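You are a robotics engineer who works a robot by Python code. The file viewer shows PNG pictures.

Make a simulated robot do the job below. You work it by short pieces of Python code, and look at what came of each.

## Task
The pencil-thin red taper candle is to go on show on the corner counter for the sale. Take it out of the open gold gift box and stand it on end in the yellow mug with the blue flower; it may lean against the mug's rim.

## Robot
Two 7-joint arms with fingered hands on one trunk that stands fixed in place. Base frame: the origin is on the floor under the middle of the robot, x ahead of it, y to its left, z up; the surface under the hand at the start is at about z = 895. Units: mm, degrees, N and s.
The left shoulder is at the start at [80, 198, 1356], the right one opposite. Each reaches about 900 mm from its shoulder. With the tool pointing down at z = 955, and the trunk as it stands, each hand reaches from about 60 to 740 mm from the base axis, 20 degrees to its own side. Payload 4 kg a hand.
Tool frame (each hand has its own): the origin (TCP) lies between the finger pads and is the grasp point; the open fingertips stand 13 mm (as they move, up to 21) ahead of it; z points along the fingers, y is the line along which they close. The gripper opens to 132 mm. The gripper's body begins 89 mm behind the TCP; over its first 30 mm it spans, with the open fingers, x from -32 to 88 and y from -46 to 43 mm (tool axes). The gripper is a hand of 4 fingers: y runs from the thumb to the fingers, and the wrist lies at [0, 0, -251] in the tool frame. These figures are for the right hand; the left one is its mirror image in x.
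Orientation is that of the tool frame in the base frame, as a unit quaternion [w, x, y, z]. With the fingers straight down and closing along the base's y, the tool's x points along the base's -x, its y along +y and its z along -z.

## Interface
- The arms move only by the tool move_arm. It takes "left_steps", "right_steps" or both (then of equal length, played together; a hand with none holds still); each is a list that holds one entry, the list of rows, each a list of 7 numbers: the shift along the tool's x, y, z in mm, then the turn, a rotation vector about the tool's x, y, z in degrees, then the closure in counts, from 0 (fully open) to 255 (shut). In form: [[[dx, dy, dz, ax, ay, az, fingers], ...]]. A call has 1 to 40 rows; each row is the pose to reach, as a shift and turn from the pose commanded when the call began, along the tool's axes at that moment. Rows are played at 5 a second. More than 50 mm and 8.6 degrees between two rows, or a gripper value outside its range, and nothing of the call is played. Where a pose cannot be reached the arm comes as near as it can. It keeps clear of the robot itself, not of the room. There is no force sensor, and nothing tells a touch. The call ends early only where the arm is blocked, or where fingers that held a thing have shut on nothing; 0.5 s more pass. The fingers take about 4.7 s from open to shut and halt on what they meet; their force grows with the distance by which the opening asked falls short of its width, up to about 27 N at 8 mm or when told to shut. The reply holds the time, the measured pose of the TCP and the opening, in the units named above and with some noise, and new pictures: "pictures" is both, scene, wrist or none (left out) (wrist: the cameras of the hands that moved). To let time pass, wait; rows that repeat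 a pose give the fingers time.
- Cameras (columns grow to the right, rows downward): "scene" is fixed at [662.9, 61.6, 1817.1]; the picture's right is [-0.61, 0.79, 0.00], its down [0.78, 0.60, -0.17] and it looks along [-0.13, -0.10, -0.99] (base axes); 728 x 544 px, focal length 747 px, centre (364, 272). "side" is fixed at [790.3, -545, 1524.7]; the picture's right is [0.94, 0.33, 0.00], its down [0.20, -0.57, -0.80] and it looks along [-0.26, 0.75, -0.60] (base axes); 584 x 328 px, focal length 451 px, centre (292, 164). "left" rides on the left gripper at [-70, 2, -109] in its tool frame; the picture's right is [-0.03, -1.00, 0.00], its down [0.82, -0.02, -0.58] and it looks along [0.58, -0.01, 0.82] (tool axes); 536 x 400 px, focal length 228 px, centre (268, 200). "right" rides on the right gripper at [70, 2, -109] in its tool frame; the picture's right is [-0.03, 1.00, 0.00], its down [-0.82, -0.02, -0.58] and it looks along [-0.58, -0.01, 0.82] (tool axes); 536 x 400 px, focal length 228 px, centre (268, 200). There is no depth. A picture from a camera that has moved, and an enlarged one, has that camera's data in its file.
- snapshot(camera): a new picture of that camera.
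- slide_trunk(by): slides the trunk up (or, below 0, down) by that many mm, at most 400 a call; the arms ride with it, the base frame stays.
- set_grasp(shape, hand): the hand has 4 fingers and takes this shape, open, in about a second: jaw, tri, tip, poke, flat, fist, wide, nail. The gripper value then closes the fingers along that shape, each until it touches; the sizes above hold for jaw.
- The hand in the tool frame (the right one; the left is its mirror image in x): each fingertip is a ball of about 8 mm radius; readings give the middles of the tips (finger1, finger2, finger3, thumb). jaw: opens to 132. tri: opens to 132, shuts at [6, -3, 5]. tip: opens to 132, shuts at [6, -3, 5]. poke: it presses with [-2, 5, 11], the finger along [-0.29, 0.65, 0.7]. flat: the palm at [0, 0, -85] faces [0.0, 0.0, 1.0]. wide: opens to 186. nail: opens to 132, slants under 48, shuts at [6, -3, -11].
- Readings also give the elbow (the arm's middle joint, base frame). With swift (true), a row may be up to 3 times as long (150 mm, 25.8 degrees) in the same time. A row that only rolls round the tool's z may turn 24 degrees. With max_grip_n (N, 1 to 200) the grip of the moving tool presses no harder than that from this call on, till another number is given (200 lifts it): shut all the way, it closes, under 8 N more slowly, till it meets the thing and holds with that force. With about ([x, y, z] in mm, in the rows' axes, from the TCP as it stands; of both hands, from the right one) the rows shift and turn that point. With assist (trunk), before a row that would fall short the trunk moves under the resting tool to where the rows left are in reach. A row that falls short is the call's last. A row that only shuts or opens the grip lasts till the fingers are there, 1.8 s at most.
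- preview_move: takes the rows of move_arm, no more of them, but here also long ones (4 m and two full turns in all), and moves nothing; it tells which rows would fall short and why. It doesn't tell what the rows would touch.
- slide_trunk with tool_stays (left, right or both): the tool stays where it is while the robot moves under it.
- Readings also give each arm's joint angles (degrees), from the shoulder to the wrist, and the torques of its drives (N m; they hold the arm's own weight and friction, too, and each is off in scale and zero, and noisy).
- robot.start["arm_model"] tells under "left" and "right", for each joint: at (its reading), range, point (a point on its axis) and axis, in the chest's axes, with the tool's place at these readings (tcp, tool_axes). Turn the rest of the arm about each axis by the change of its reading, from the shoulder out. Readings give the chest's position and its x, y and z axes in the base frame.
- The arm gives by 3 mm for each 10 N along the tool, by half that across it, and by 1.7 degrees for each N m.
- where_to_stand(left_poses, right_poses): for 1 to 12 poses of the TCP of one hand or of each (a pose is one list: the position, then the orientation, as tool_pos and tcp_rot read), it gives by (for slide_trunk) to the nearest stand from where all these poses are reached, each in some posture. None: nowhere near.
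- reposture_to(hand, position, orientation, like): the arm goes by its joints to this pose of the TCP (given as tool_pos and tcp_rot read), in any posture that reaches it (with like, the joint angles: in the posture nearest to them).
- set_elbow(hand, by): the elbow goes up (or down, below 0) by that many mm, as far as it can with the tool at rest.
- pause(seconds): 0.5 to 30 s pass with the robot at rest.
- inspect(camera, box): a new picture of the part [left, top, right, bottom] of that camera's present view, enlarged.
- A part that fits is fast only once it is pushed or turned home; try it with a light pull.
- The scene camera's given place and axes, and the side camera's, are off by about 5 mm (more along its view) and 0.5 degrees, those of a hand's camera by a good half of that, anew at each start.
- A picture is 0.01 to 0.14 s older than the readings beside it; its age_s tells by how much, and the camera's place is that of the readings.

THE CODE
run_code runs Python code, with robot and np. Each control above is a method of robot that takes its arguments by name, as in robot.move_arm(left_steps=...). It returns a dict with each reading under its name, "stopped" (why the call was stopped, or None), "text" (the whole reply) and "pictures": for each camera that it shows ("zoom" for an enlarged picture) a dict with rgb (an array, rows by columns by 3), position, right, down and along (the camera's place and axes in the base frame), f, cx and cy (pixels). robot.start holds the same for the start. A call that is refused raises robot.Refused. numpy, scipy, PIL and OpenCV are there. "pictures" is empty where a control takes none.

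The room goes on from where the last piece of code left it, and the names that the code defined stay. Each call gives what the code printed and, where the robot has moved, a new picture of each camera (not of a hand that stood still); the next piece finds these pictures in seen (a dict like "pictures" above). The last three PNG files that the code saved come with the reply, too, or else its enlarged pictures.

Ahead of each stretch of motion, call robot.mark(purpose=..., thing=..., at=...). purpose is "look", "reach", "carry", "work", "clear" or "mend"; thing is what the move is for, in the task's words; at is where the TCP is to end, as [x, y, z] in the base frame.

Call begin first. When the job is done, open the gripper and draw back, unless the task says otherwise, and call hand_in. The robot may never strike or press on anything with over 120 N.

Request:
begin()

```text
The code runs in /workdir/runs/start0.
t: 0.0
left_tool_pos: [598.1, 215.9, 1172.8]
left_tcp_rot: [0.0, 0.0, 1.0, 0.0]
left_width: 131.8
left_shape: jaw
left_fingertips: [[-18.9, 74.6, 5.2], [17.8, 74.0, 4.4], [17.7, -74.3, 5.5], [-17.7, -74.2, 5.2]]
left_joint angles: [2.1, 32.2, 83.1, 1.9, 109.4, 160.1, -162.7]
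left_joint torques: [-0.3, 17.72, 11.26, 5.4, -0.05, 0.06, -0.04]
left_elbow: [307.5, 204.5, 1317.3]
right_tool_pos: [621.9, -219.3, 1172.1]
right_tcp_rot: [0.0, 0.0, 1.0, 0.0]
right_width: 132.1
right_shape: jaw
right_fingertips: [[17.7, 73.3, 4.7], [-18.1, 74.3, 5.3], [-18.1, -74.5, 5.0], [17.6, -73.6, 5.0]]
right_joint angles: [2.3, 38.6, 70.2, 9.5, 105.6, 164.1, 13.3]
right_joint torques: [0.46, 18.55, 10.67, 6.06, -0.02, 0.16, 0.06]
right_elbow: [331.3, -210.5, 1313.2]
trunk travel left (down, up): [-766.0, 74.0]
chest position: [5.3, 0.9, 1356.6]
chest axes: [[1.0, -0.0002, -0.0034], [0.0002, 1.0, 0.0], [0.0034, 0.0, 1.0]]
at 0 s; pictures: scene, right, left, side
```

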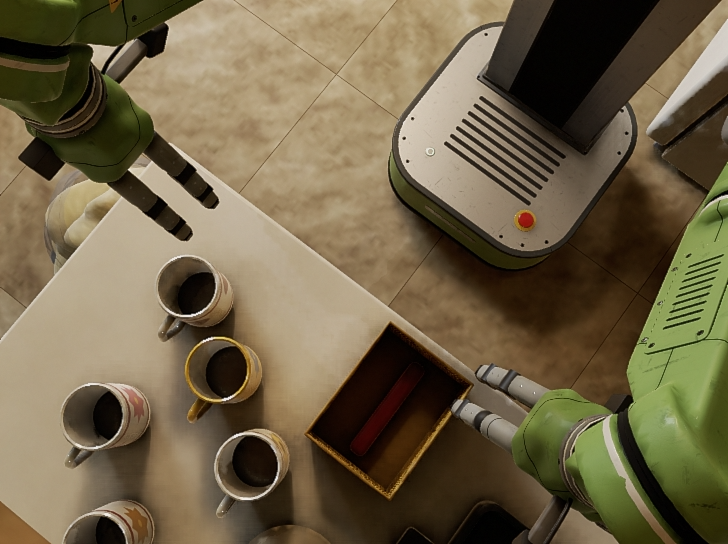

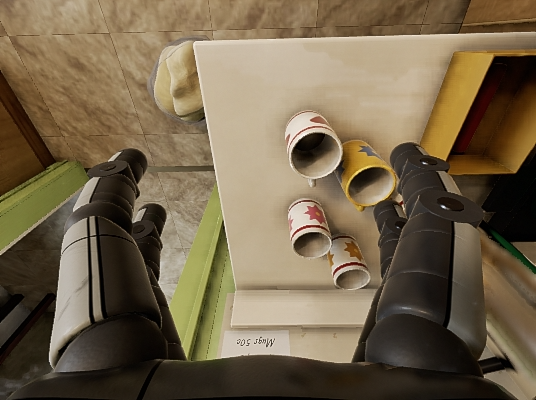

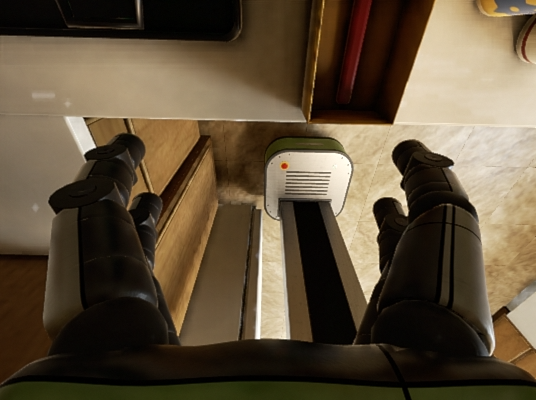

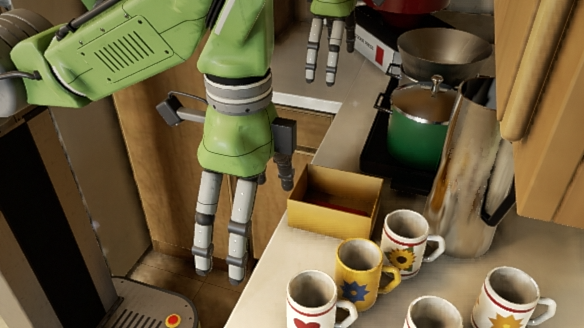

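```python
from PIL import Image
print(robot.start.keys())
print(robot.start['arm_model'])
for k,p in robot.start['pictures'].items():
    print(k,{a:b for a,b in p.items() if a!='rgb'})
z1=robot.inspect(camera='scene',box=[290,310,490,510])
z2=robot.inspect(camera='side',box=[270,150,450,320])
z3=robot.inspect(camera='scene',box=[150,310,290,450])
for z in (z1,z2,z3): print({a:b for a,b in z['pictures']['zoom'].items() if a!='rgb'}, z['pictures']['zoom']['rgb'].shape)
```

```text
dict_keys(['stopped', 'text', 't', 'left_tool_pos', 'left_tcp_rot', 'left_width', 'left_shape', 'left_fingertips', 'left_joint angles', 'left_joint torques', 'left_elbow', 'right_tool_pos', 'right_tcp_rot', 'right_width', 'right_shape', 'right_fingertips', 'right_joint angles', 'right_joint torques', 'right_elbow', 'trunk travel left (down, up)', 'chest position', 'chest axes', 'pictures', 'arm_model'])
{'left': {'at': [2.05, 32.16, 83.12, 1.92, 109.39, 160.05, -162.68], 'range': [[-107.0, 107.0], [-66.0, 124.0], [-26.0, 95.0], [2.0, 147.0], [-164.0, 164.0], [-164.0, 164.0], [-172.0, 172.0]], 'point': [[75.0, 197.6, 100.4], [75.3, 197.6, 0.4], [165.2, 200.8, -141.5], [301.2, 205.7, -36.7], [404.4, 209.4, -23.8], [588.5, 216.0, 71.7], [588.9, 216.0, 1.7]], 'axis': [[-0.0034, 0.0, 1.0], [0.0358, -0.9994, 0.0001], [0.0358, -0.9994, 0.0001], [0.0358, -0.9994, 0.0001], [-0.8873, -0.0319, -0.4601], [-0.8297, 0.258, 0.495], [-0.0061, 0.0002, 1.0]], 'slides': [False, False, False, False, False, False, False], 'tcp': [590.0, 215.9, -179.6], 'tool_axes': [[-1.0, 0.0001, -0.0061], [0.0001, 1.0, -0.0002], [0.0061, -0.0002, -1.0]]}, 'right': {'at': [2.26, 38.57, 70.17, 9.53, 105.6, 164.12, 13.35], 'range': [[-107.0, 107.0], [-66.0, 124.0], [-26.0, 95.0], [2.0, 147.0], [-164.0, 164.0], [-164.0, 164.0], [-172.0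, 172.0]], 'point': [[75.0, -197.5, 100.5], [75.3, -197.5, 0.4], [180.4, -201.6, -130.5], [327.5, -207.5, -41.9], [430.4, -211.5, -27.1], [612.6, -218.7, 71.8], [613.1, -218.7, 1.8]], 'axis': [[0.0034, 0.0, -1.0], [-0.0395, -0.9992, -0.0001], [-0.0395, -0.9992, -0.0001], [-0.0395, -0.9992, -0.0001], [0.8784, -0.0348, 0.4767], [0.8458, 0.1997, -0.4948], [0.0064, 0.0002, -1.0]], 'slides': [False, False, False, False, False, False, False], 'tcp': [614.2, -218.7, -179.5], 'tool_axes': [[-1.0, 0.0004, -0.0064], [0.0004, 1.0, 0.0002], [0.0064, 0.0002, -1.0]]}}
scene {'position': array([ 662.9,   61.6, 1817.1]), 'right': array([-0.6099,  0.7925,  0.    ]), 'down': array([ 0.7815,  0.6013, -0.1665]), 'along': array([-0.1319, -0.1015, -0.986 ]), 'f': 747.3, 'cx': 364.0, 'cy': 272.0, 'age_s': 0.045}
right {'position': array([ 552.9, -216.3, 1280.7]), 'right': array([ 2.610e-02,  9.997e-01, -8.000e-04]), 'down': array([ 0.8162, -0.0208,  0.5774]), 'along': array([ 0.5772, -0.0158, -0.8165]), 'f': 228.1, 'cx': 268.0, 'cy': 200.0, 'age_s': 0.019}
left {'position': array([ 667.7,  216.7, 1282. ]), 'right': array([ 2.390e-02, -9.997e-01, -5.000e-04]), 'down': array([-0.8145, -0.0197,  0.5798]), 'along': array([-0.5796, -0.0135, -0.8148]), 'f': 228.1, 'cx': 268.0, 'cy': 200.0, 'age_s': 0.039}
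side {'position': array([ 790.3, -545. , 1524.7]), 'right': array([0.9437, 0.3308, 0.    ]), 'down': array([ 0.1999, -0.5702, -0.7968]), 'along': array([-0.2636,  0.7519, -0.6043]), 'f': 450.6, 'cx': 292.0, 'cy': 164.0, 'age_s': 0.042}
{'position': array([ 662.9,   61.6, 1817.1]), 'right': array([-0.6099,  0.7925,  0.    ]), 'down': array([ 0.7815,  0.6013, -0.1665]), 'along': array([-0.1319, -0.1015, -0.986 ]), 'f': 2032.7, 'cx': 293.3, 'cy': -103.4, 'age_s': 0.045} (544, 728, 3)
{'position': array([ 790.3, -545. , 1524.7]), 'right': array([0.9437, 0.3308, 0.    ]), 'down': array([ 0.1999, -0.5702, -0.7968]), 'along': array([-0.2636,  0.7519, -0.6043]), 'f': 869.4, 'cx': 160.8, 'cy': 27.0, 'age_s': 0.042} (328, 584, 3)
{'position': array([ 662.9,   61.6, 1817.1]), 'right': array([-0.6099,  0.7925,  0.    ]), 'down': array([ 0.7815,  0.6013, -0.1665]), 'along': array([-0.1319, -0.1015, -0.986 ]), 'f': 2903.8, 'cx': 923.5, 'cy': -147.7, 'age_s': 0.045} (544, 728, 3)
at 0 s; pictures: 002_zoom.png, 003_zoom.png, 004_zoom.png
```

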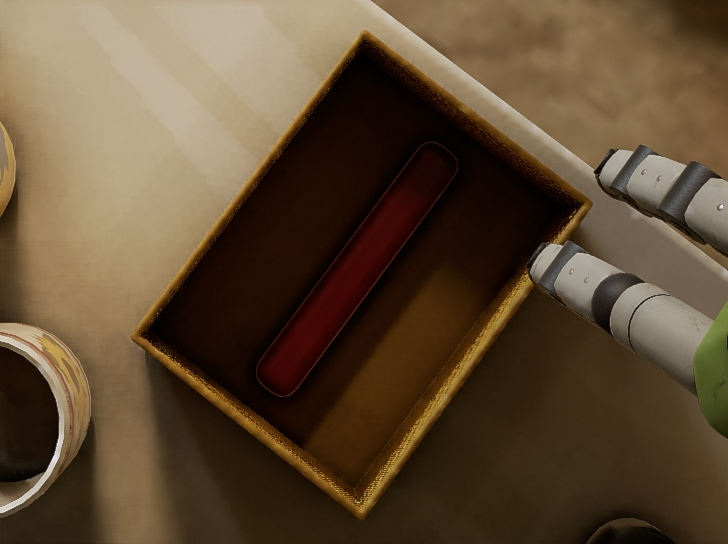

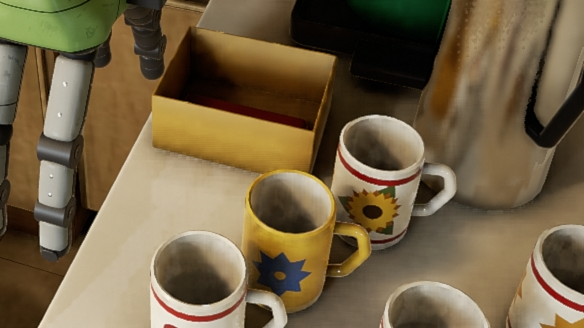

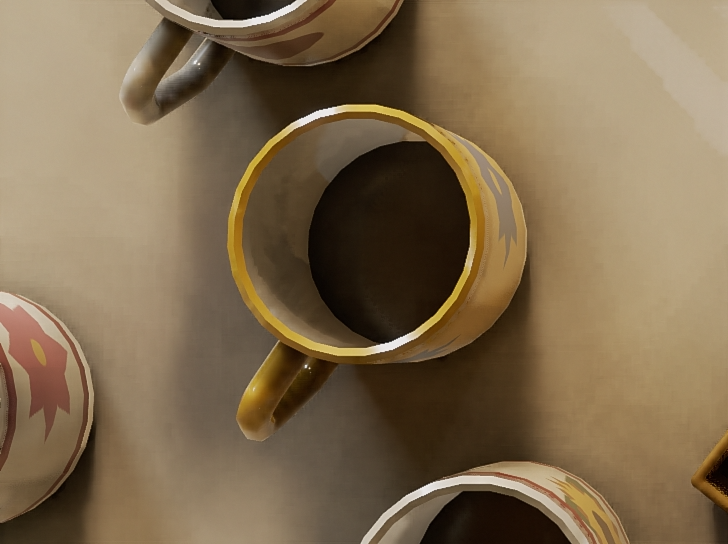

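```python
import cv2
from scipy.spatial.transform import Rotation as Rot
def ray(p,u,v):
    d=np.array(p['along'])+np.array(p['right'])*(u-p['cx'])/p['f']+np.array(p['down'])*(v-p['cy'])/p['f']
    return np.array(p['position'],float),d/np.linalg.norm(d)
def onz(p,u,v,z):
    o,d=ray(p,u,v); return o+d*(z-o[2])/d[2]
def tri(*obs):
    A=np.zeros((3,3));b=np.zeros(3);R=[]
    for p,u,v in obs:
        o,d=ray(p,u,v);M=np.eye(3)-np.outer(d,d);A+=M;b+=M@o;R.append((o,M))
    x=np.linalg.solve(A,b)
    return x.round(1),[round(float(np.linalg.norm(M@(x-o))),1) for o,M in R]
def proj(p,X):
    d=np.array(X,float)-p['position'];z=d@p['along']
    return np.array([p['cx']+p['f']*(d@p['right'])/z,p['cy']+p['f']*(d@p['down'])/z])
def save(p,name,gamma=1.0,scale=1):
    im=(255*(p['rgb']/255.)**gamma).astype(np.uint8)
    if scale!=1: im=cv2.resize(im,None,fx=scale,fy=scale,interpolation=cv2.INTER_CUBIC)
    Image.fromarray(im).save(name)
Z1,Z2,Z3=[z['pictures']['zoom'] for z in (z1,z2,z3)]
print('box corners')
print(tri((Z1,365,32),(Z2,153,96)))
print(tri((Z1,133,338),(Z2,314,132)))
print(tri((Z1,362,518),(Z2,336,56)))
print(tri((Z1,591,204),(Z2,191,27)))
print('mug rim',tri((Z3,356,234),(Z2,290,201)))
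print('box bottom',onz(Z2,153,146,895))
zl=robot.inspect(camera='left',box=[280,0,460,135])['pictures']['zoom']
zr=robot.inspect(camera='right',box=[396,40,536,190])['pictures']['zoom']
save(Z1,'a.png',0.5);save(zl,'b.png',0.55);save(zr,'c.png',0.55)
```

```text
box corners
(array([578.5,  33.6, 975.7]), [1.1, 1.1])
(array([733.3,  34.1, 977.5]), [0.2, 0.2])
(array([732.6, 150. , 976.4]), [0.3, 0.3])
(array([578.6, 149.9, 974.5]), [1.6, 1.6])
mug rim (array([ 734.5,  -80.7, 1008.7]), [0.6, 0.6])
box bottom [574.29379536  47.20437875 895.        ]
at 0 s; pictures: a.png, b.png, c.png
```

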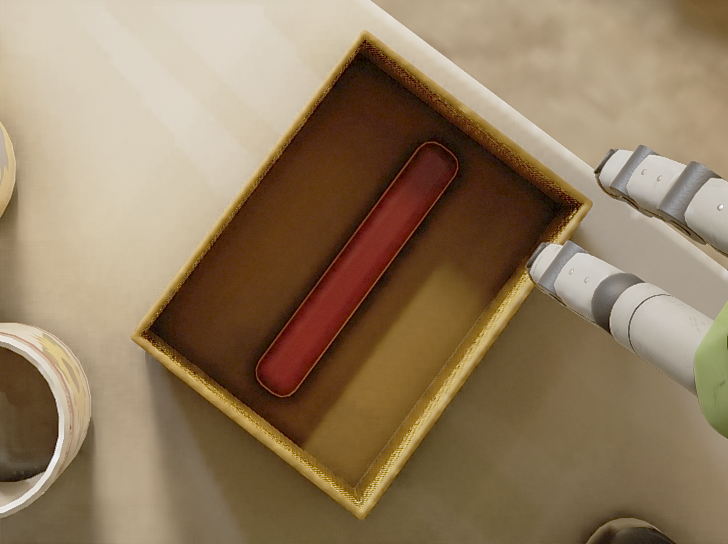

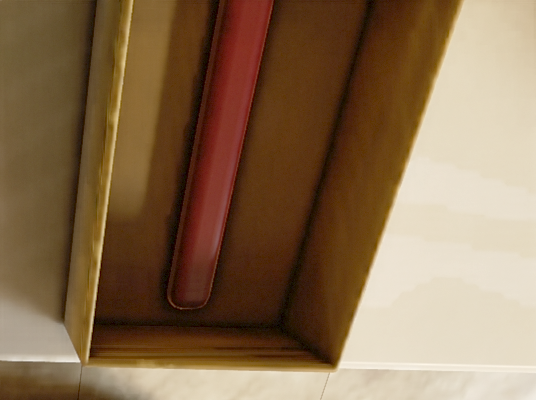

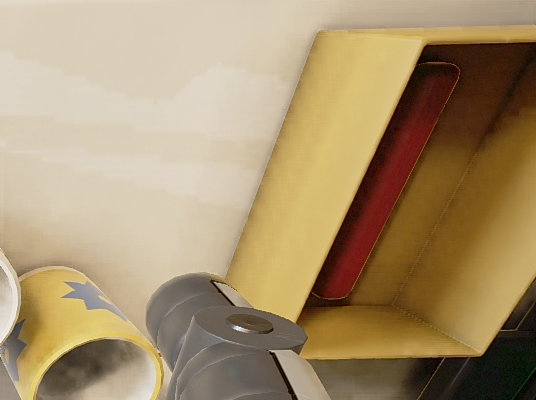

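```python
print('candle near end',tri((Z1,443,150),(zl,188,303),(zr,440,66)))
print('candle far end',tri((Z1,272,388),(zr,328,297)))
for z in (905,910,915,920):
    a=onz(Z1,446,147,z);b=onz(Z1,270,391,z);print(z,a.round(1),b.round(1),np.linalg.norm(a-b).round(1), np.linalg.norm(onz(Z1,340,257,z)-onz(Z1,376,283,z)))
print('box corner near right',tri((Z1,365,32),(Z2,153,96),(zl,337,370),(zr,422,39)))
print('box corner near left',tri((Z1,591,204),(Z2,191,27),(zl,82,366)))
print('box corner far left',tri((Z1,362,518),(Z2,336,56),(zr,481,357)))
print('box bottom near right',tri((Z2,153,146),(zr,318,30)))
print('box floor near right',tri((Z1,362,52),(zl,283,326)))
print('box floor far left',tri((Z1,354,488),(zr,392,305)))
for z in (895,900,905,910,915,920): print(z,onz(Z3,410,243,z).round(1))
print(onz(Z3,356,234,1008),np.linalg.norm(onz(Z3,228,234,1008)-onz(Z3,485,234,1008)),np.linalg.norm(onz(Z3,243,234,1008)-onz(Z3,471,234,1008)))
z4=robot.inspect(camera='side',box=[380,0,584,300])['pictures']['zoom']
z5=robot.inspect(camera='right',box=[270,90,420,230])['pictures']['zoom']
z6=robot.inspect(camera='scene',box=[330,350,450,470])['pictures']['zoom']
save(z4,'a.png',0.8,1.5);save(z5,'b.png',0.7,1.5);save(z6,'c.png',0.45)
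```

```text
candle near end (array([591.1,  97.1, 917.8]), [7.1, 5.1, 3.0])
candle far end (array([715.8,  93.5, 925.1]), [2.4, 2.4])
905 [589.1  90.7 905. ] [720.8  93.3 905. ] 131.7 19.442258557351373
910 [589.5  90.5 910. ] [720.5  93.1 910. ] 131.0 19.335678913905745
915 [589.9  90.4 915. ] [720.2  92.9 915. ] 130.3 19.229099270460114
920 [590.3  90.2 920. ] [719.9  92.8 920. ] 129.6 19.122519627014476
box corner near right (array([575.8,  39.3, 969.5]), [6.3, 1.7, 4.2, 2.6])
box corner near left (array([575.9, 156.3, 967.8]), [6.0, 2.5, 5.3])
box corner far left (array([731.5, 151.2, 976. ]), [1.9, 0.9, 2.7])
box bottom near right (array([574.3,  46.8, 895.2]), [0.2, 0.2])
box floor near right (array([574.9,  35.2, 884. ]), [1.4, 1.4])
box floor far left (array([727.9, 147.5, 913.5]), [2.7, 2.7])
895 [737.1 -85.4 895. ]
900 [736.7 -84.6 900. ]
905 [736.3 -83.8 905. ]
910 [735.9 -83.  910. ]
915 [735.5 -82.2 915. ]
920 [735.1 -81.4 920. ]
[ 735.16680754  -80.76402051 1008.        ] 71.05008118937208 63.032756852828115
at 0 s; pictures: a.png, b.png, c.png
```

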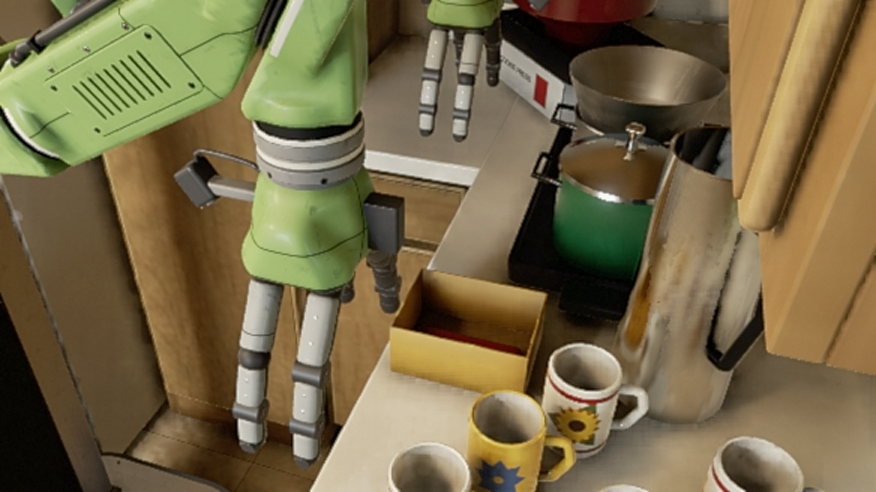

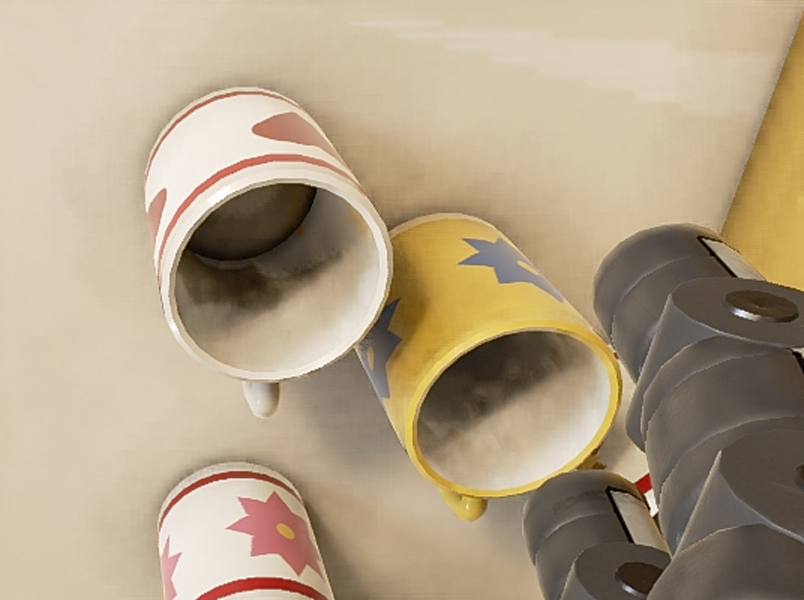

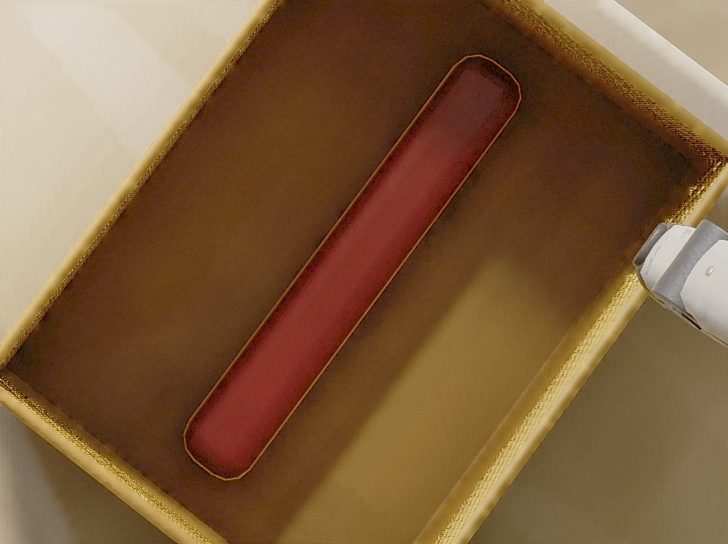

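```python
S=robot.start['pictures']
z7=robot.inspect(camera='side',box=[400,60,560,270])['pictures']['zoom']
z8=robot.inspect(camera='scene',box=[200,404,387,544])['pictures']['zoom']
z9=robot.inspect(camera='side',box=[130,70,330,290])['pictures']['zoom']
save(z7,'a.png',0.8,2);save(z8,'b.png',0.6);save(z9,'c.png',0.7,2)
print(robot.where_to_stand(left_poses=[[693,97,910,0,0,1,0],[693,97,1080,0,0,1,0]])['text'])
```

```text
by: None
at 0 s; pictures: scene, side, a.png, b.png, c.png
```

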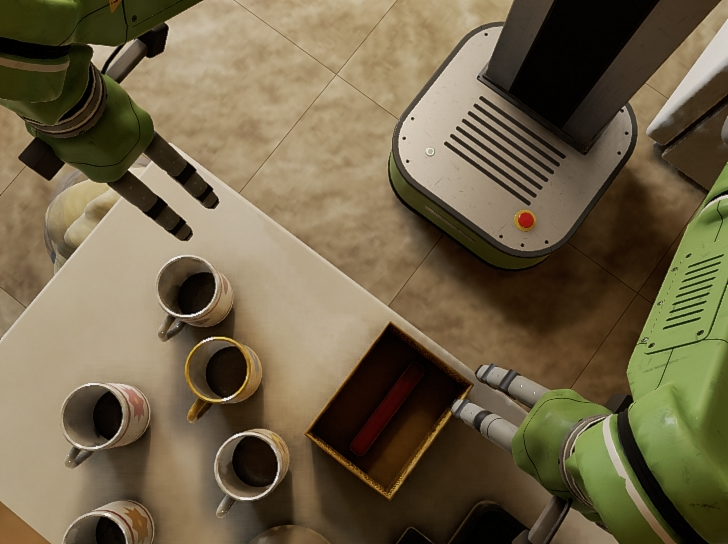

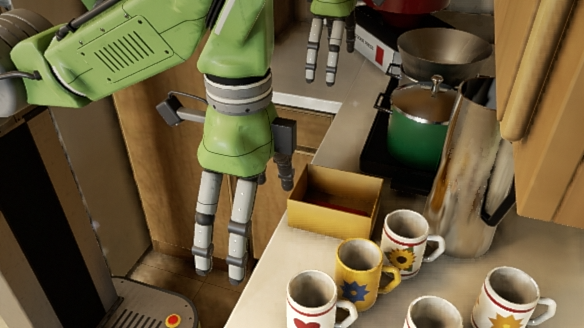

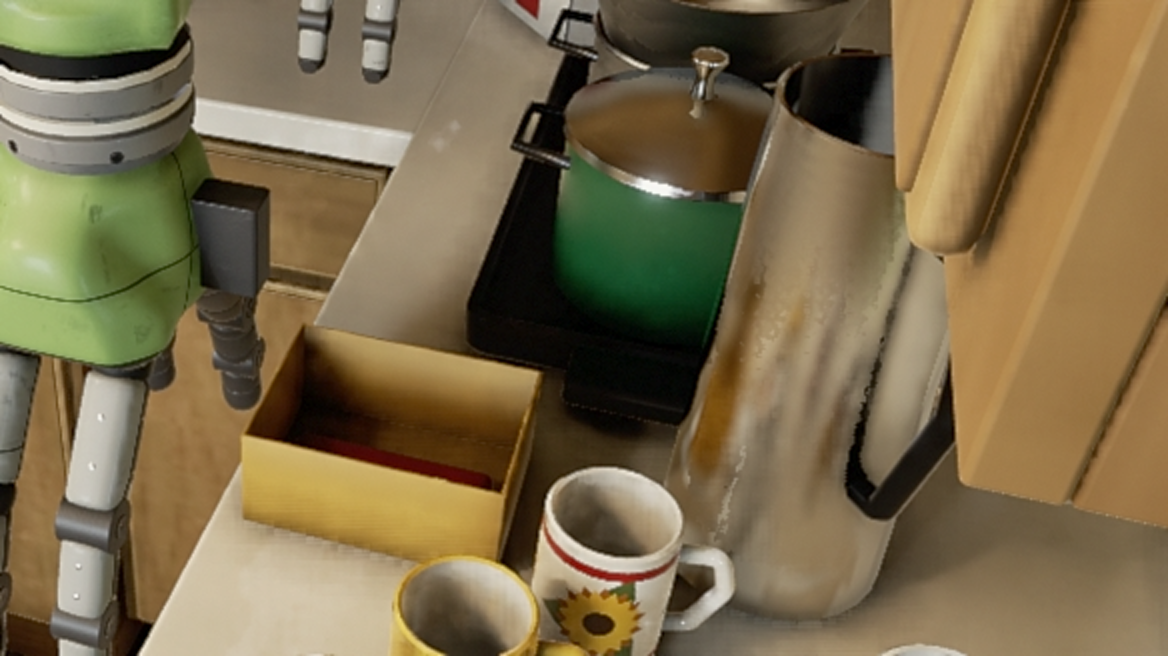

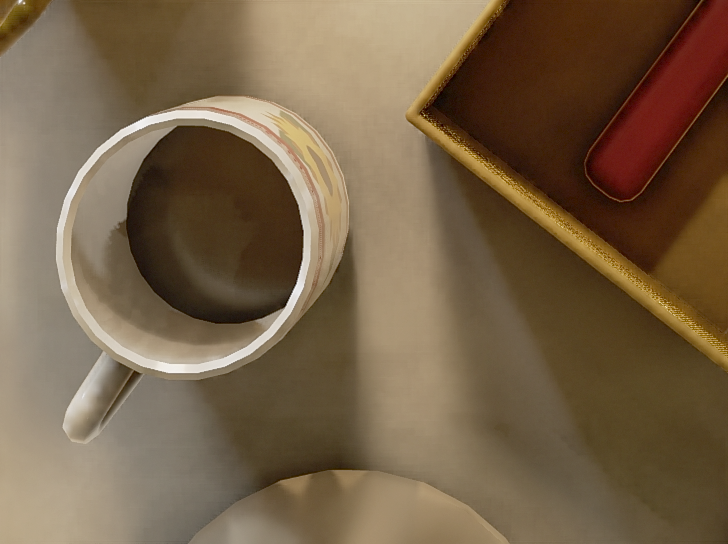

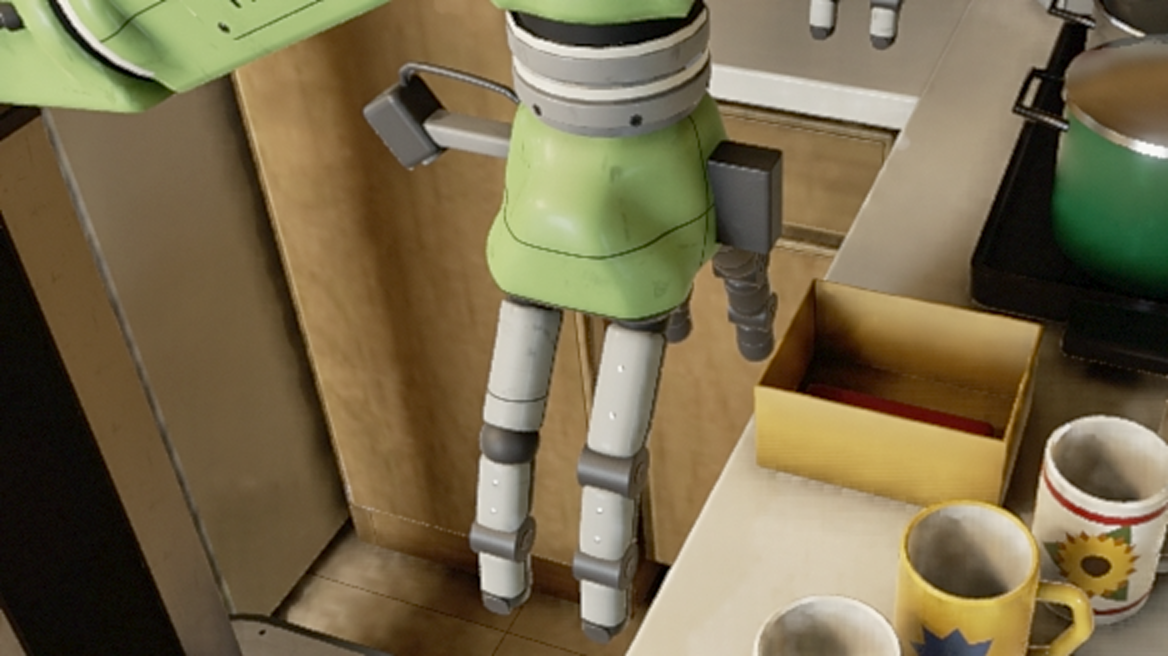

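```python
from scipy.optimize import least_squares
AM=robot.start['arm_model']
def fk(hand,q,chest=None,full=False):
    m=AM[hand];R=np.eye(3);t=np.zeros(3);pts=[]
    for i in range(7):
        a=np.array(m['axis'][i]);a/=np.linalg.norm(a);p=np.array(m['point'][i])
        pts.append(R@p+t)
        Ri=Rot.from_rotvec(a*np.radians(q[i]-m['at'][i])).as_matrix()
        t=R@(p-Ri@p)+t;R=R@Ri
    P=R@np.array(m['tcp'])+t;Rt=R@np.array(m['tool_axes']).T
    C=np.array(robot.start['chest axes']).T;c=np.array(robot.start['chest position']) if chest is None else np.array(chest)
    if full: return C@P+c,C@Rt,[C@p+c for p in pts]
    return C@P+c,C@Rt
for h in ('left','right'):
    P,R,pts=fk(h,AM[h]['at'],full=True);print(P.round(1),np.round(pts,0).tolist())
    p=np.array(AM[h]['point']);print(np.linalg.norm(np.diff(p,axis=0),axis=1))
def q2R(q): return Rot.from_quat([q[1],q[2],q[3],q[0]]).as_matrix()
def R2q(R):
    q=Rot.from_matrix(R).as_quat();return [float(q[3]),float(q[0]),float(q[1]),float(q[2])]
for x in (616,640,660,675,685,693):
    print(x,[robot.where_to_stand(**{h+'_poses':[[x,97,z,0,0,1,0] for z in zs]}).get('by') for h in ('left','right') for zs in ([912],[912,1010],[912,1080])])
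print('jug',[onz(z8,u,v,910).round() for u,v in ((190,543),(340,470),(508,543))])
print('sunflower',onz(z8,190,245,1008))
```

```text
[ 594.7  216.7 1175. ] [[81.0, 198.0, 1457.0], [81.0, 198.0, 1357.0], [170.0, 202.0, 1215.0], [306.0, 207.0, 1319.0], [410.0, 210.0, 1331.0], [594.0, 217.0, 1426.0], [594.0, 217.0, 1356.0]]
[100.00045    168.0114877  171.76451904 104.06891947 207.50089156
  70.00114285]
[ 618.8 -217.9 1175. ] [[81.0, -197.0, 1457.0], [81.0, -197.0, 1357.0], [185.0, -201.0, 1225.0], [333.0, -207.0, 1314.0], [436.0, -211.0, 1328.0], [618.0, -218.0, 1426.0], [618.0, -218.0, 1356.0]]
[100.10044955 167.92149952 171.82310671 104.03581114 207.4364722
  70.00178569]
616 [-200.0, -100.0, -100.0, -200.0, None, None]
640 [-200.0, -100.0, -100.0, None, None, None]
660 [-200.0, -100.0, -100.0, None, None, None]
675 [-200.0, -100.0, -100.0, None, None, None]
685 [-200.0, None, None, None, None, None]
693 [None, None, None, None, None, None]
jug [array([876.,  57., 910.]), array([833.,  80., 910.]), array([819., 132., 910.])]
sunflower [ 793.48409111    9.09937064 1008.        ]
at 0 s; pictures: scene, side
```

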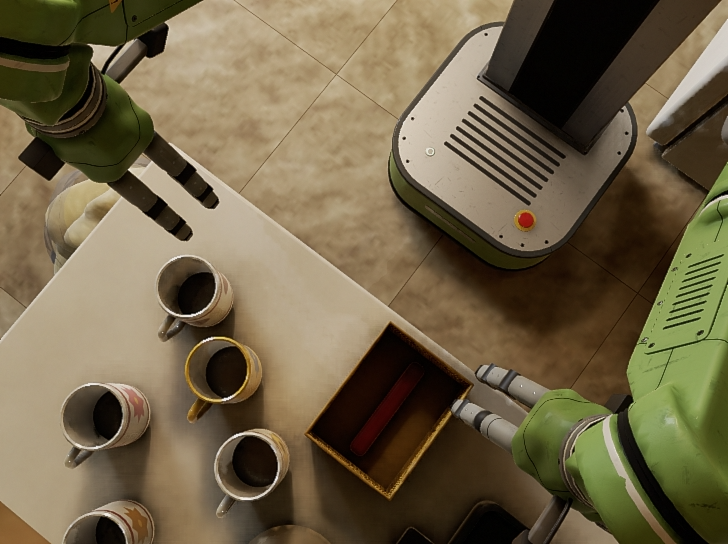

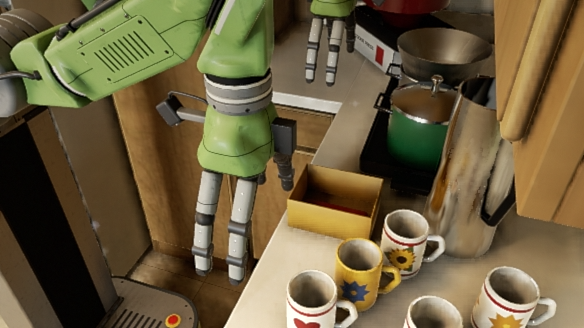

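```python
cmd={h:(np.array(robot.start[h+'_tool_pos'],float),q2R(robot.start[h+'_tcp_rot'])) for h in ('left','right')}
def row(h,P,R,g,base=None):
    P0,R0=base or cmd[h]
    return [*map(float,R0.T@(np.array(P,float)-P0)),*map(float,np.degrees(Rot.from_matrix(R0.T@R).as_rotvec())),float(g)]
RD=q2R([0,0,1,0])
for x in (685,693,700,710):
    rows=[row('left',[x,97,z],RD,0) for z in (1150,1105,1060,1020,990,960,930,910)]
    print(x,robot.preview_move(left_steps=[rows])['text'])
```

```text
685 every row is in reach
left fingertips at the last pose, as now bent (base frame): [[701.0, 171.0, 905.0], [665.0, 171.0, 905.0], [665.0, 23.0, 905.0], [701.0, 23.0, 906.0]]
693 every row is in reach
left fingertips at the last pose, as now bent (base frame): [[709.0, 171.0, 905.0], [673.0, 171.0, 905.0], [673.0, 23.0, 906.0], [709.0, 23.0, 906.0]]
700 left hand would fall short: row 7, 8 (row 7: the arm is stretched; short by 8.0 mm and 0.0 degrees; the last pose is in reach with the trunk moved by -50.0 mm; with assist the robot looks for a place from which the rows are in reach)
left fingertips at the last pose, as now bent (base frame): [[716.0, 171.0, 905.0], [680.0, 171.0, 905.0], [680.0, 23.0, 906.0], [716.0, 23.0, 906.0]]
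710 left hand would fall short: row 6, 7, 8 (row 6: the arm is stretched; short by 11.0 mm and 0.0 degrees; the last pose is in reach with the trunk moved by -100.0 mm; with assist the robot looks for a place from which the rows are in reach)
left fingertips at the last pose, as now bent (base frame): [[726.0, 171.0, 905.0], [690.0, 171.0, 905.0], [690.0, 23.0, 906.0], [726.0, 23.0, 906.0]]
at 0 s; pictures: scene, side
```

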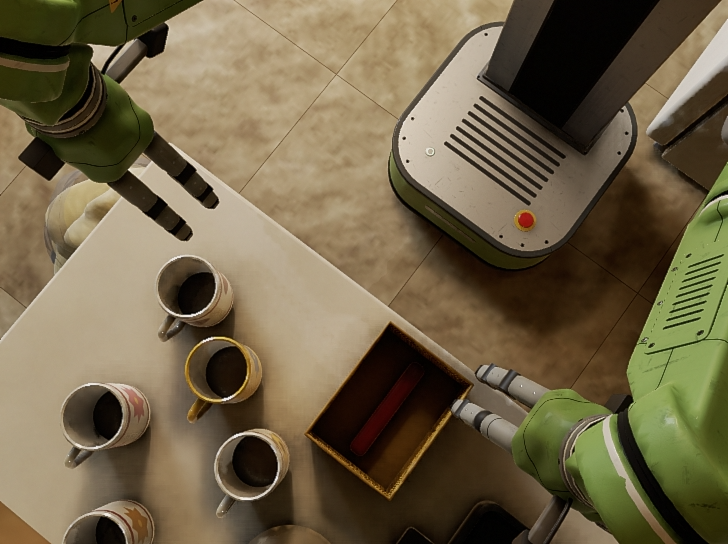

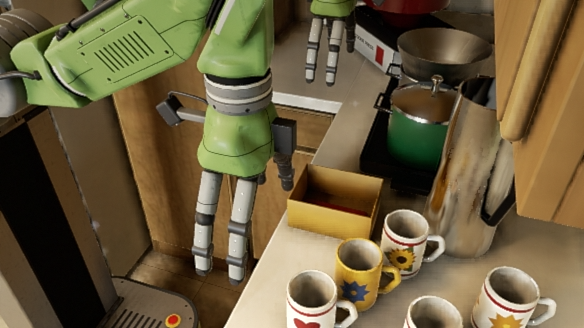

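```python
for (u,v) in ((778,85),(750,180),(725,300),(700,380),(668,480)):
    o,d=ray(z7,u/2,v/2)
    print([ (o+d*(y-o[1])/d[1]).round() for y in (70,100,130)])
za=robot.inspect(camera='scene',box=[80,110,250,250])['pictures']['zoom']
zb=robot.inspect(camera='side',box=[170,160,290,290])['pictures']['zoom']
zc=robot.inspect(camera='scene',box=[430,340,600,480])['pictures']['zoom']
save(za,'a.png',0.7);save(zb,'b.png',0.7,2);save(zc,'c.png',0.7)
for h,ps in (('right',(za,zb)),('left',(zc,))):
    P,R=cmd[h]
    for t in robot.start[h+'_fingertips']:
        print(h,t,[proj(p,P+R@np.array(t)).round() for p in ps], proj(S[h],P+R@np.array(t)).round(1))
```

```text
[array([ 823.,   70., 1228.]), array([ 825.,  100., 1214.]), array([ 827.,  130., 1199.])]
[array([ 822.,   70., 1178.]), array([ 823.,  100., 1161.]), array([ 825.,  130., 1144.])]
[array([ 824.,   70., 1109.]), array([ 825.,  100., 1088.]), array([ 827.,  130., 1068.])]
[array([ 821.,   70., 1056.]), array([ 823.,  100., 1033.]), array([ 824.,  130., 1010.])]
[array([818.,  70., 983.]), array([819., 100., 957.]), array([820., 130., 930.])]
right [17.7, 73.3, 4.7] [array([579., 358.]), array([361.,  50.])] [403.2 152.9]
right [-18.1, 74.3, 5.3] [array([484., 482.]), array([429.,  65.])] [386.2 206.2]
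right [-18.1, -74.5, 5.0] [array([ -6., 103.]), array([298., 296.])] [149.2 211.2]
right [17.6, -73.6, 5.0] [array([ 97., -10.]), array([218., 270.])] [129.4 159.3]
left [-18.9, 74.6, 5.2] [array([753., 714.])] [127.4 150.3]
left [17.8, 74.0, 4.4] [array([848., 572.])] [147.4 206.2]
left [17.7, -74.3, 5.5] [array([290., 150.])] [382.9 209.6]
left [-17.7, -74.2, 5.2] [array([197., 279.])] [403.4 158.6]
at 0 s; pictures: a.png, b.png, c.png
```

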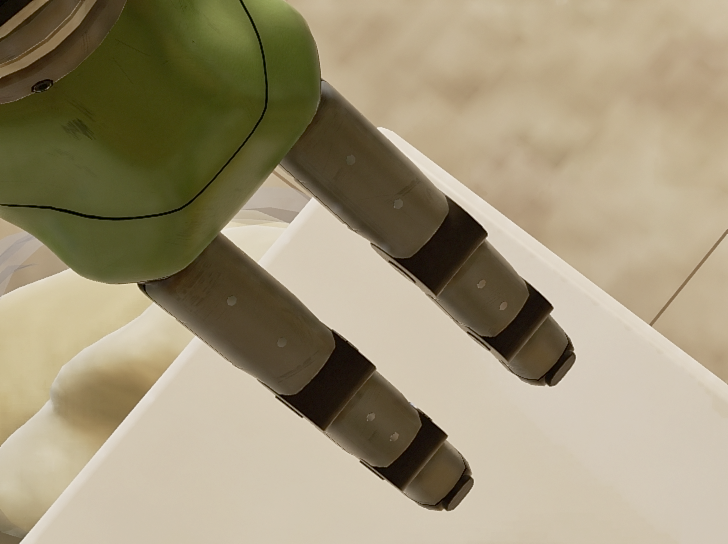

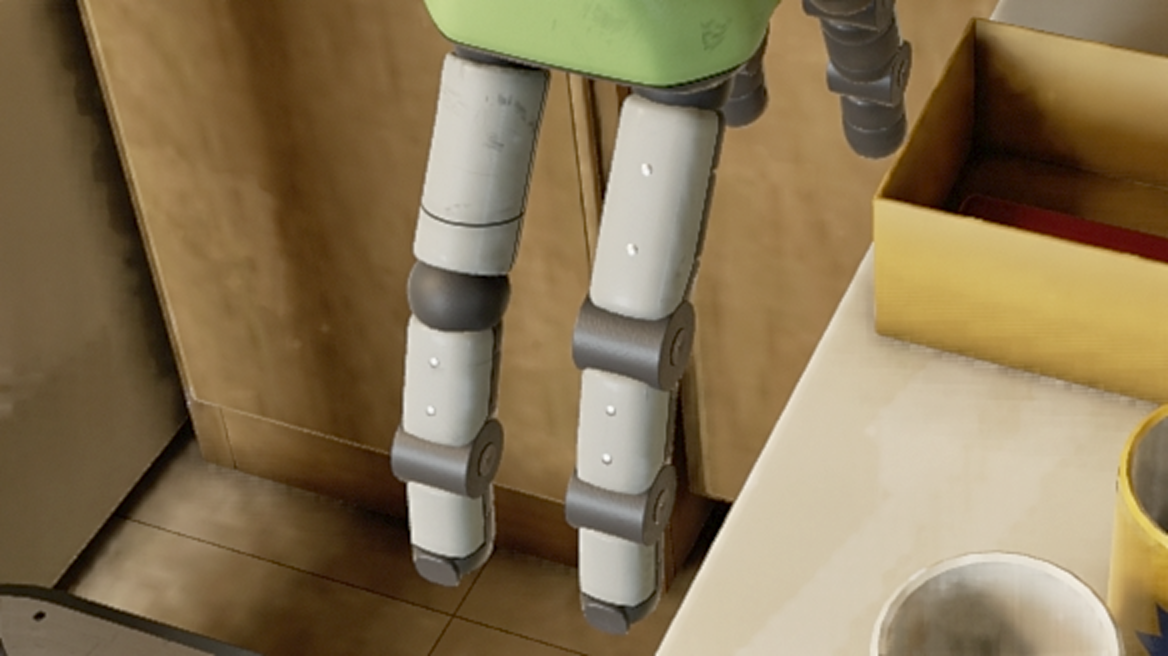

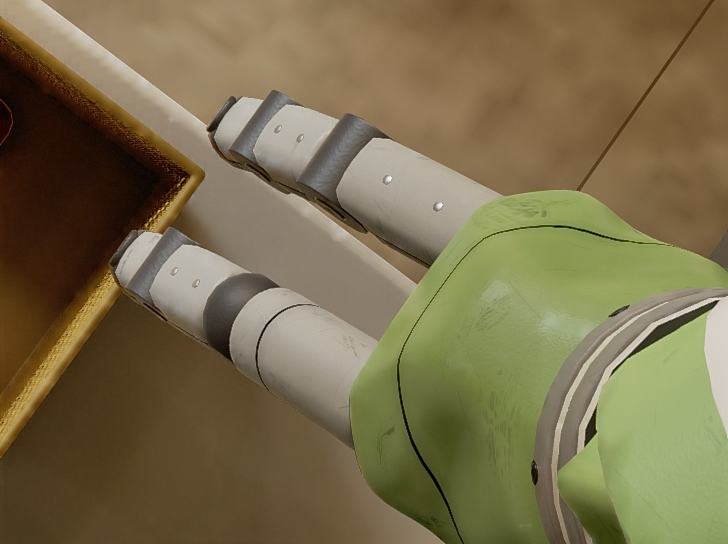

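```python
def adj(p,x):
    R=Rot.from_rotvec(np.radians(x[3:6])).as_matrix()
    q=dict(p);q['position']=p['position']+x[:3]
    for k in ('right','down','along'): q[k]=R@p[k]
    return q
PL,RL=cmd['left'];PR,RR=cmd['right']
print(robot.preview_move(left_steps=[[[0,0,0,0,0,0,0]]],right_steps=[[[0,0,0,0,0,0,0]]])['text'])
known={'rf1':PR+RR@[18,74,5],'rf2':PR+RR@[-18,74,5],'rf3':PR+RR@[-18,-74,5],'rth':PR+RR@[18,-74,5],'lf3':PL+RL@[18,-74,5],'lth':PL+RL@[-18,-74,5]}
obs=[('scene',za,'rf1',540,354),('scene',za,'rf2',437,479),('scene',zc,'lf3',240,132),('scene',zc,'lth',143,266),
('side',zb,'rf1',738/2,96/2),('side',zb,'rf2',874/2,128/2),('side',zb,'rf3',620/2,590/2),('side',zb,'rth',452/2,543/2),
('scene',Z1,'nr',365,32),('side',Z2,'nr',153,96),('left',zl,'nr',337,370),('right',zr,'nr',422,39),
('scene',Z1,'nl',591,204),('side',Z2,'nl',191,27),('left',zl,'nl',82,366),
('scene',Z1,'fl',362,518),('side',Z2,'fl',336,56),('right',zr,'fl',481,357),
('scene',Z1,'fr',133,338),('side',Z2,'fr',314,132),
('side',Z2,'bnr',153,146),('right',zr,'bnr',318,30),
('scene',Z3,'mug',356,234),('side',Z2,'mug',290,201),('right',z5,'mug',513/1.5,411/1.5),
('scene',S['scene'],'heart',188,286.5),('side',Z2,'heart',199,270),('right',z5,'heart',276/1.5,272/1.5),
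('scene',z8,'sun',190,245),('side',Z2,'sun',381,143)]
cams=['scene','side','left','right']
def BA(obs,known,cams):
    names=sorted({o[2] for o in obs})
    X0=np.array([known[n] if n in known else tri(*[(o[1],o[3],o[4]) for o in obs if o[2]==n])[0] for n in names])
    def res(x):
        c=x[:6*len(cams)].reshape(-1,6);X=dict(zip(names,x[6*len(cams):].reshape(-1,3)));r=[]
        for cam,p,n,u,v in obs:
            q=adj(p,c[cams.index(cam)]);d=np.linalg.norm(X[n]-q['position'])
            r+=list((proj(q,X[n])-[u,v])*d/p['f']/1.0)
        for i,cam in enumerate(cams):
            s=1 if cam in('scene','side') else .6
            r+=list(c[i,:3]/(4*s))+list(c[i,3:]/(.4*s))
        for n in known: r+=list((X[n]-known[n])/1.2)
        zs=[X[n][2] for n in('nr','nl','fl','fr')];r+=list((zs-np.mean(zs))/.3)
        r+=list((X['bnr'][:2]-X['nr'][:2])/.5);r.append((X['bnr'][2]-895)/3)
        return np.array(r)
    s=least_squares(res,np.r_[np.zeros(6*len(cams)),X0.ravel()])
    return dict(zip(cams,s.x[:6*len(cams)].reshape(-1,6))),dict(zip(names,s.x[6*len(cams):].reshape(-1,3))),s
C,X,s=BA(obs,known,cams)
print(s.cost,np.abs(s.fun).max())
for k in C: print(k,C[k].round(2))
for k in X: print(k,X[k].round(1))
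A1=adj(Z1,C['scene'])
for z in (905,910,915): print(onz(A1,446,147,z).round(1),onz(A1,270,391,z).round(1))
print(tri((A1,443,150),(adj(zl,C['left']),188,303),(adj(zr,C['right']),440,66)))
A3=adj(Z3,C['scene'])
for z in (895,900,905,910,915,920): print(z,onz(A3,410,243,z).round(1))
```

```text
every row is in reach
left fingertips at the last pose, as now bent (base frame): [[614.0, 290.0, 1168.0], [578.0, 290.0, 1168.0], [578.0, 142.0, 1168.0], [614.0, 142.0, 1168.0]]
right fingertips at the last pose, as now bent (base frame): [[603.0, -145.0, 1168.0], [639.0, -145.0, 1168.0], [639.0, -293.0, 1168.0], [603.0, -293.0, 1168.0]]
13.12518740012957 1.3255100499924501
scene [-2.61  4.18  0.68  0.47  0.14 -0.29]
side [-1.62 -4.29  2.77 -0.03  0.19 -0.12]
left [-1.06  1.   -0.55  0.05  0.05 -0.12]
right [-0.83 -0.44 -0.19 -0.16  0.13  0.27]
bnr [571.6  43.7 896.8]
fl [730.  162.2 965.8]
fr [729.5  44.7 965.7]
heart [ 679.5 -156.8  992.8]
lf3 [ 580.   141.  1167.7]
lth [ 616.5  141.1 1167.7]
mug [730.1 -71.8 996.4]
nl [572.2 162.2 965.7]
nr [571.9  43.7 965.6]
rf1 [ 603.8 -144.1 1167.3]
rf2 [ 640.4 -144.3 1167.1]
rf3 [ 640.2 -293.5 1166.8]
rth [ 603.7 -293.8 1166.9]
sun [790.1  18.6 995.9]
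[584.3 102.9 905. ] [716.2 104.8 905. ]
[584.7 102.7 910. ] [715.9 104.6 910. ]
[585.1 102.5 915. ] [715.6 104.4 915. ]
(array([587.7, 102.5, 912.9]), [0.9, 1.1, 0.4])
895 [731.4 -73.8 895. ]
900 [731.  -73.1 900. ]
905 [730.6 -72.3 905. ]
910 [730.3 -71.5 910. ]
915 [729.9 -70.8 915. ]
920 [729.5 -70.  920. ]
at 0 s; pictures: scene, side
```

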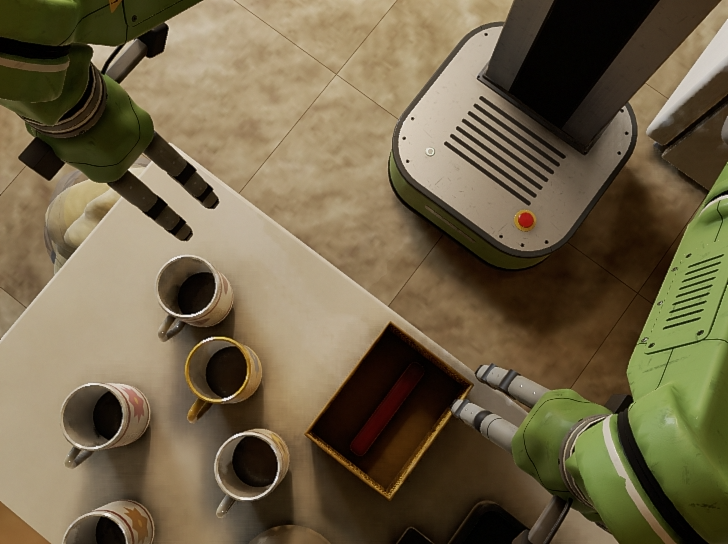

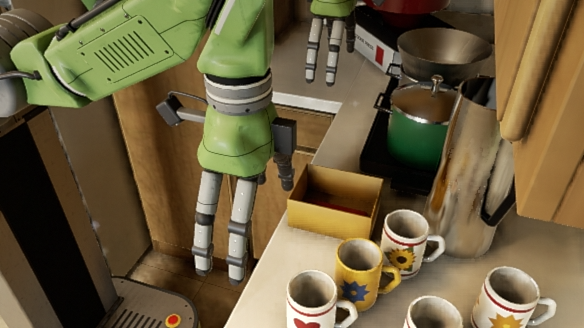

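```python
cmd={'left':(np.array([596.,216,1173]),RD),'right':(np.array([621.,-219,1173]),RD)}
PL,RL=cmd['left'];PR,RR=cmd['right']
known={'rf1':PR+RR@[18,74,5],'rf2':PR+RR@[-18,74,5],'rf3':PR+RR@[-18,-74,5],'rth':PR+RR@[18,-74,5],'lf3':PL+RL@[18,-74,5],'lth':PL+RL@[-18,-74,5]}
C,X,s=BA(obs,known,cams)
print(s.cost)
for k in C: print(k,C[k].round(2))
for k in ('bnr','nr','nl','fl','fr','mug','heart','sun'): print(k,X[k].round(1))
A1=adj(Z1,C['scene']);print(onz(A1,446,147,909).round(1),onz(A1,270,391,909).round(1))
def onplane(p,u,v,P,R,ax,val):
    o,d=ray(p,u,v);o=R.T@(o-P);d=R.T@d;return o+d*(val-o[ax])/d[ax]
ar=adj(S['right'],C['right'])
print('PIP',onplane(ar,451,203,PR,RR,0,29.5),'DIP',onplane(ar,427,160,PR,RR,0,28.5))
ab=adj(zb,C['side'])
print('PIP',onplane(ab,340,172.5,PR,RR,0,-29.5),'DIP',onplane(ab,331.5,255,PR,RR,0,-28.5),'base',onplane(ab,340,42,PR,RR,0,-18))
def Rpose(yaw,pitch):
    # pitch: 0 = fingers straight down, 90 = fingers level, pointing along yaw
    return Rot.from_euler('z',yaw,degrees=True).as_matrix()@Rot.from_euler('y',-pitch,degrees=True).as_matrix()@RD
print(Rpose(-35,75).round(2))
for yaw in (-25,-35,-45):
    rows=[row('left',[690,104,1030],RD,0),row('left',[690,104,913],RD,0),row('left',[688,104,1010],RD,0),row('left',[695,60,1090],Rpose(yaw*.4,30),0),row('left',[720,-30,1130],Rpose(yaw*.8,65),0),row('left',[730,-72,1125],Rpose(yaw,78),0),row('left',[735,-75,1020],Rpose(yaw,78),0)]
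    print(yaw,robot.preview_move(left_steps=[rows])['text'])
```

```text
14.47211586885076
scene [-3.99  4.09  1.1   0.5   0.14 -0.21]
side [-2.25 -3.56  3.45 -0.06  0.22 -0.08]
left [-1.98  1.09 -0.3   0.05  0.1  -0.14]
right [-1.59 -0.25  0.08 -0.15  0.16  0.33]
bnr [570.3  44.  897.3]
nr [570.7  43.9 966.1]
nl [570.8 162.3 966.1]
fl [728.6 162.5 966.3]
fr [728.2  45.  966.2]
mug [728.9 -71.4 996.9]
heart [ 678.4 -156.5  993.4]
sun [788.8  19.  996.3]
[583.2 102.9 909. ] [714.6 105.  909. ]
PIP [ 29.5         55.0096085  -53.48516287] DIP [ 28.5         65.7442605  -22.63342929]
PIP [-29.5        -60.84265537 -53.20037355] DIP [-28.5        -71.8570282  -19.13961529] base [-18.         -29.15032249 -88.05321779]
[[-0.21  0.57  0.79]
 [ 0.15  0.82 -0.55]
 [-0.97  0.   -0.26]]
-25 left hand would fall short: row 6, 7 (row 6: joint 5 at its end (1 is at the shoulder); short by 30.0 mm and 10.0 degrees; another posture of the arm reaches the last pose; with assist the robot looks for a place from which the rows are in reach)
left fingertips at the last pose, as now bent (base frame): [[775.0, -12.0, 1037.0], [768.0, -9.0, 1002.0], [705.0, -143.0, 1002.0], [712.0, -146.0, 1037.0]]
-35 left hand would fall short: row 5, 6, 7 (row 5: joint 5 at its end (1 is at the shoulder); short by 20.0 mm and 8.0 degrees; another posture of the arm reaches the last pose; with assist the robot looks for a place from which the rows are in reach)
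left fingertips at the last pose, as now bent (base frame): [[785.0, -19.0, 1037.0], [779.0, -15.0, 1002.0], [694.0, -136.0, 1002.0], [700.0, -141.0, 1037.0]]
-45 left hand would fall short: row 5, 6, 7 (row 5: joint 5 at its end (1 is at the shoulder); short by 40.0 mm and 16.0 degrees; another posture of the arm reaches the last pose; with assist the robot looks for a place from which the rows are in reach)
left fingertips at the last pose, as now bent (base frame): [[794.0, -29.0, 1037.0], [789.0, -24.0, 1002.0], [684.0, -128.0, 1002.0], [689.0, -134.0, 1037.0]]
at 0 s; pictures: scene, side
```

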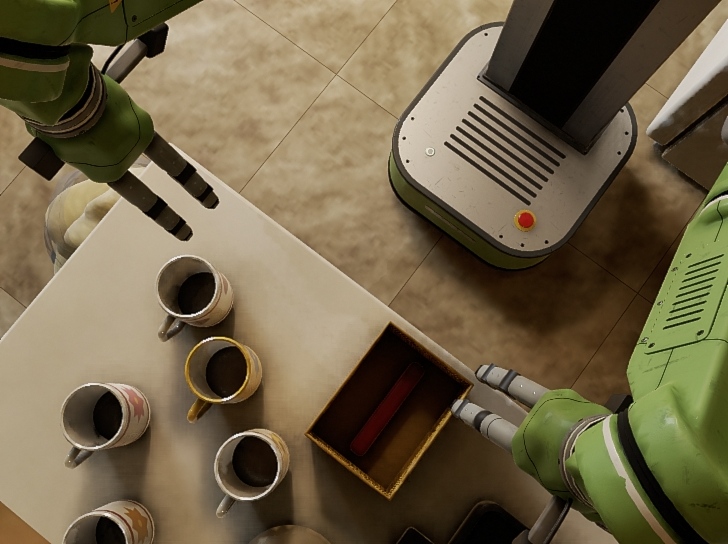

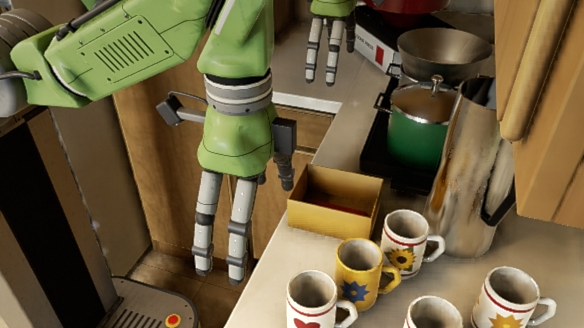

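```python
for pitch in (75,82):
  for yaw in (-20,-15,-10,-5,0):
    rows=[row('left',[690,104,1030],RD,0),row('left',[690,104,913],RD,0),row('left',[688,104,1010],RD,0),row('left',[695,60,1090],Rpose(yaw*.4,30),0),row('left',[720,-30,1130],Rpose(yaw*.8,65),0),row('left',[730,-72,1125],Rpose(yaw,pitch),0),row('left',[735,-75,1020],Rpose(yaw,pitch),0)]
    print(pitch,yaw,robot.preview_move(left_steps=[rows])['text'].split('\n')[0])
def ik(hand,P,R,q0,dz=0,w=0.02):
    lo,hi=np.array(AM[hand]['range']).T;ch=np.array(robot.start['chest position'])+[1.3,-.7,dz-2]
    def f(q):
        p,r=fk(hand,q,ch);return np.r_[p-P,np.degrees(Rot.from_matrix(r.T@R).as_rotvec())*4,w*(q-q0)]
    s=least_squares(f,np.clip(q0,lo+.01,hi-.01),bounds=(lo,hi));return s.x,np.linalg.norm(s.fun[:6])
for dz in (0,-70):
    q=np.array(AM['left']['at']);yaw=-8;pitch=78
    for P,R in (([690,104,1030],RD),([690,104,913],RD),([688,104,1010],RD),([695,60,1090],Rpose(yaw*.4,30)),([720,-30,1130],Rpose(yaw*.8,65)),([730,-72,1125],Rpose(yaw,pitch)),([735,-75,1020],Rpose(yaw,pitch))):
        q,e=ik('left',np.array(P),R,q,dz);print(dz,P,q.round(),round(e,2))
```

```text
75 -20 every row is in reach
75 -15 every row is in reach
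75 -10 every row is in reach
75 -5 every row is in reach
75 0 every row is in reach
82 -20 every row is in reach
82 -15 every row is in reach
82 -10 every row is in reach
82 -5 every row is in reach
82 0 every row is in reach
0 [690, 104, 1030] [  -9.   55.   28.   16.  138.  122. -123.] 0.03
0 [690, 104, 913] [  -9.   63.    1.   18.  150.   99. -112.] 0.05
0 [688, 104, 1010] [  -9.   53.   28.   15.  140.  118. -121.] 0.02
0 [695, 60, 1090] [ -15.   20.   50.   52.  137.  114. -118.] 0.01
0 [720, -30, 1130] [-26.   9.  41.  71. 140.  70. -89.] 0.01
0 [730, -72, 1125] [-30.  11.  32.  70. 133.  48. -71.] 0.01
0 [735, -75, 1020] [-30.  15.  18.  64. 122.  34. -48.] 0.01
-70 [690, 104, 1030] [  -9.   59.   31.   16.  130.  134. -131.] 0.03
-70 [690, 104, 913] [  -9.   55.   19.   21.  141.  117. -120.] 0.01
-70 [688, 104, 1010] [  -9.   56.   33.   14.  133.  130. -128.] 0.01
-70 [695, 60, 1090] [ -15.   26.   54.   49.  131.  124. -124.] 0.01
-70 [720, -30, 1130] [-26.  14.  46.  71. 138.  80. -97.] 0.01
-70 [730, -72, 1125] [-30.  14.  37.  72. 135.  58. -81.] 0.01
-70 [735, -75, 1020] [-30.  13.  26.  68. 131.  43. -64.] 0.01
at 0 s; pictures: scene, side
```

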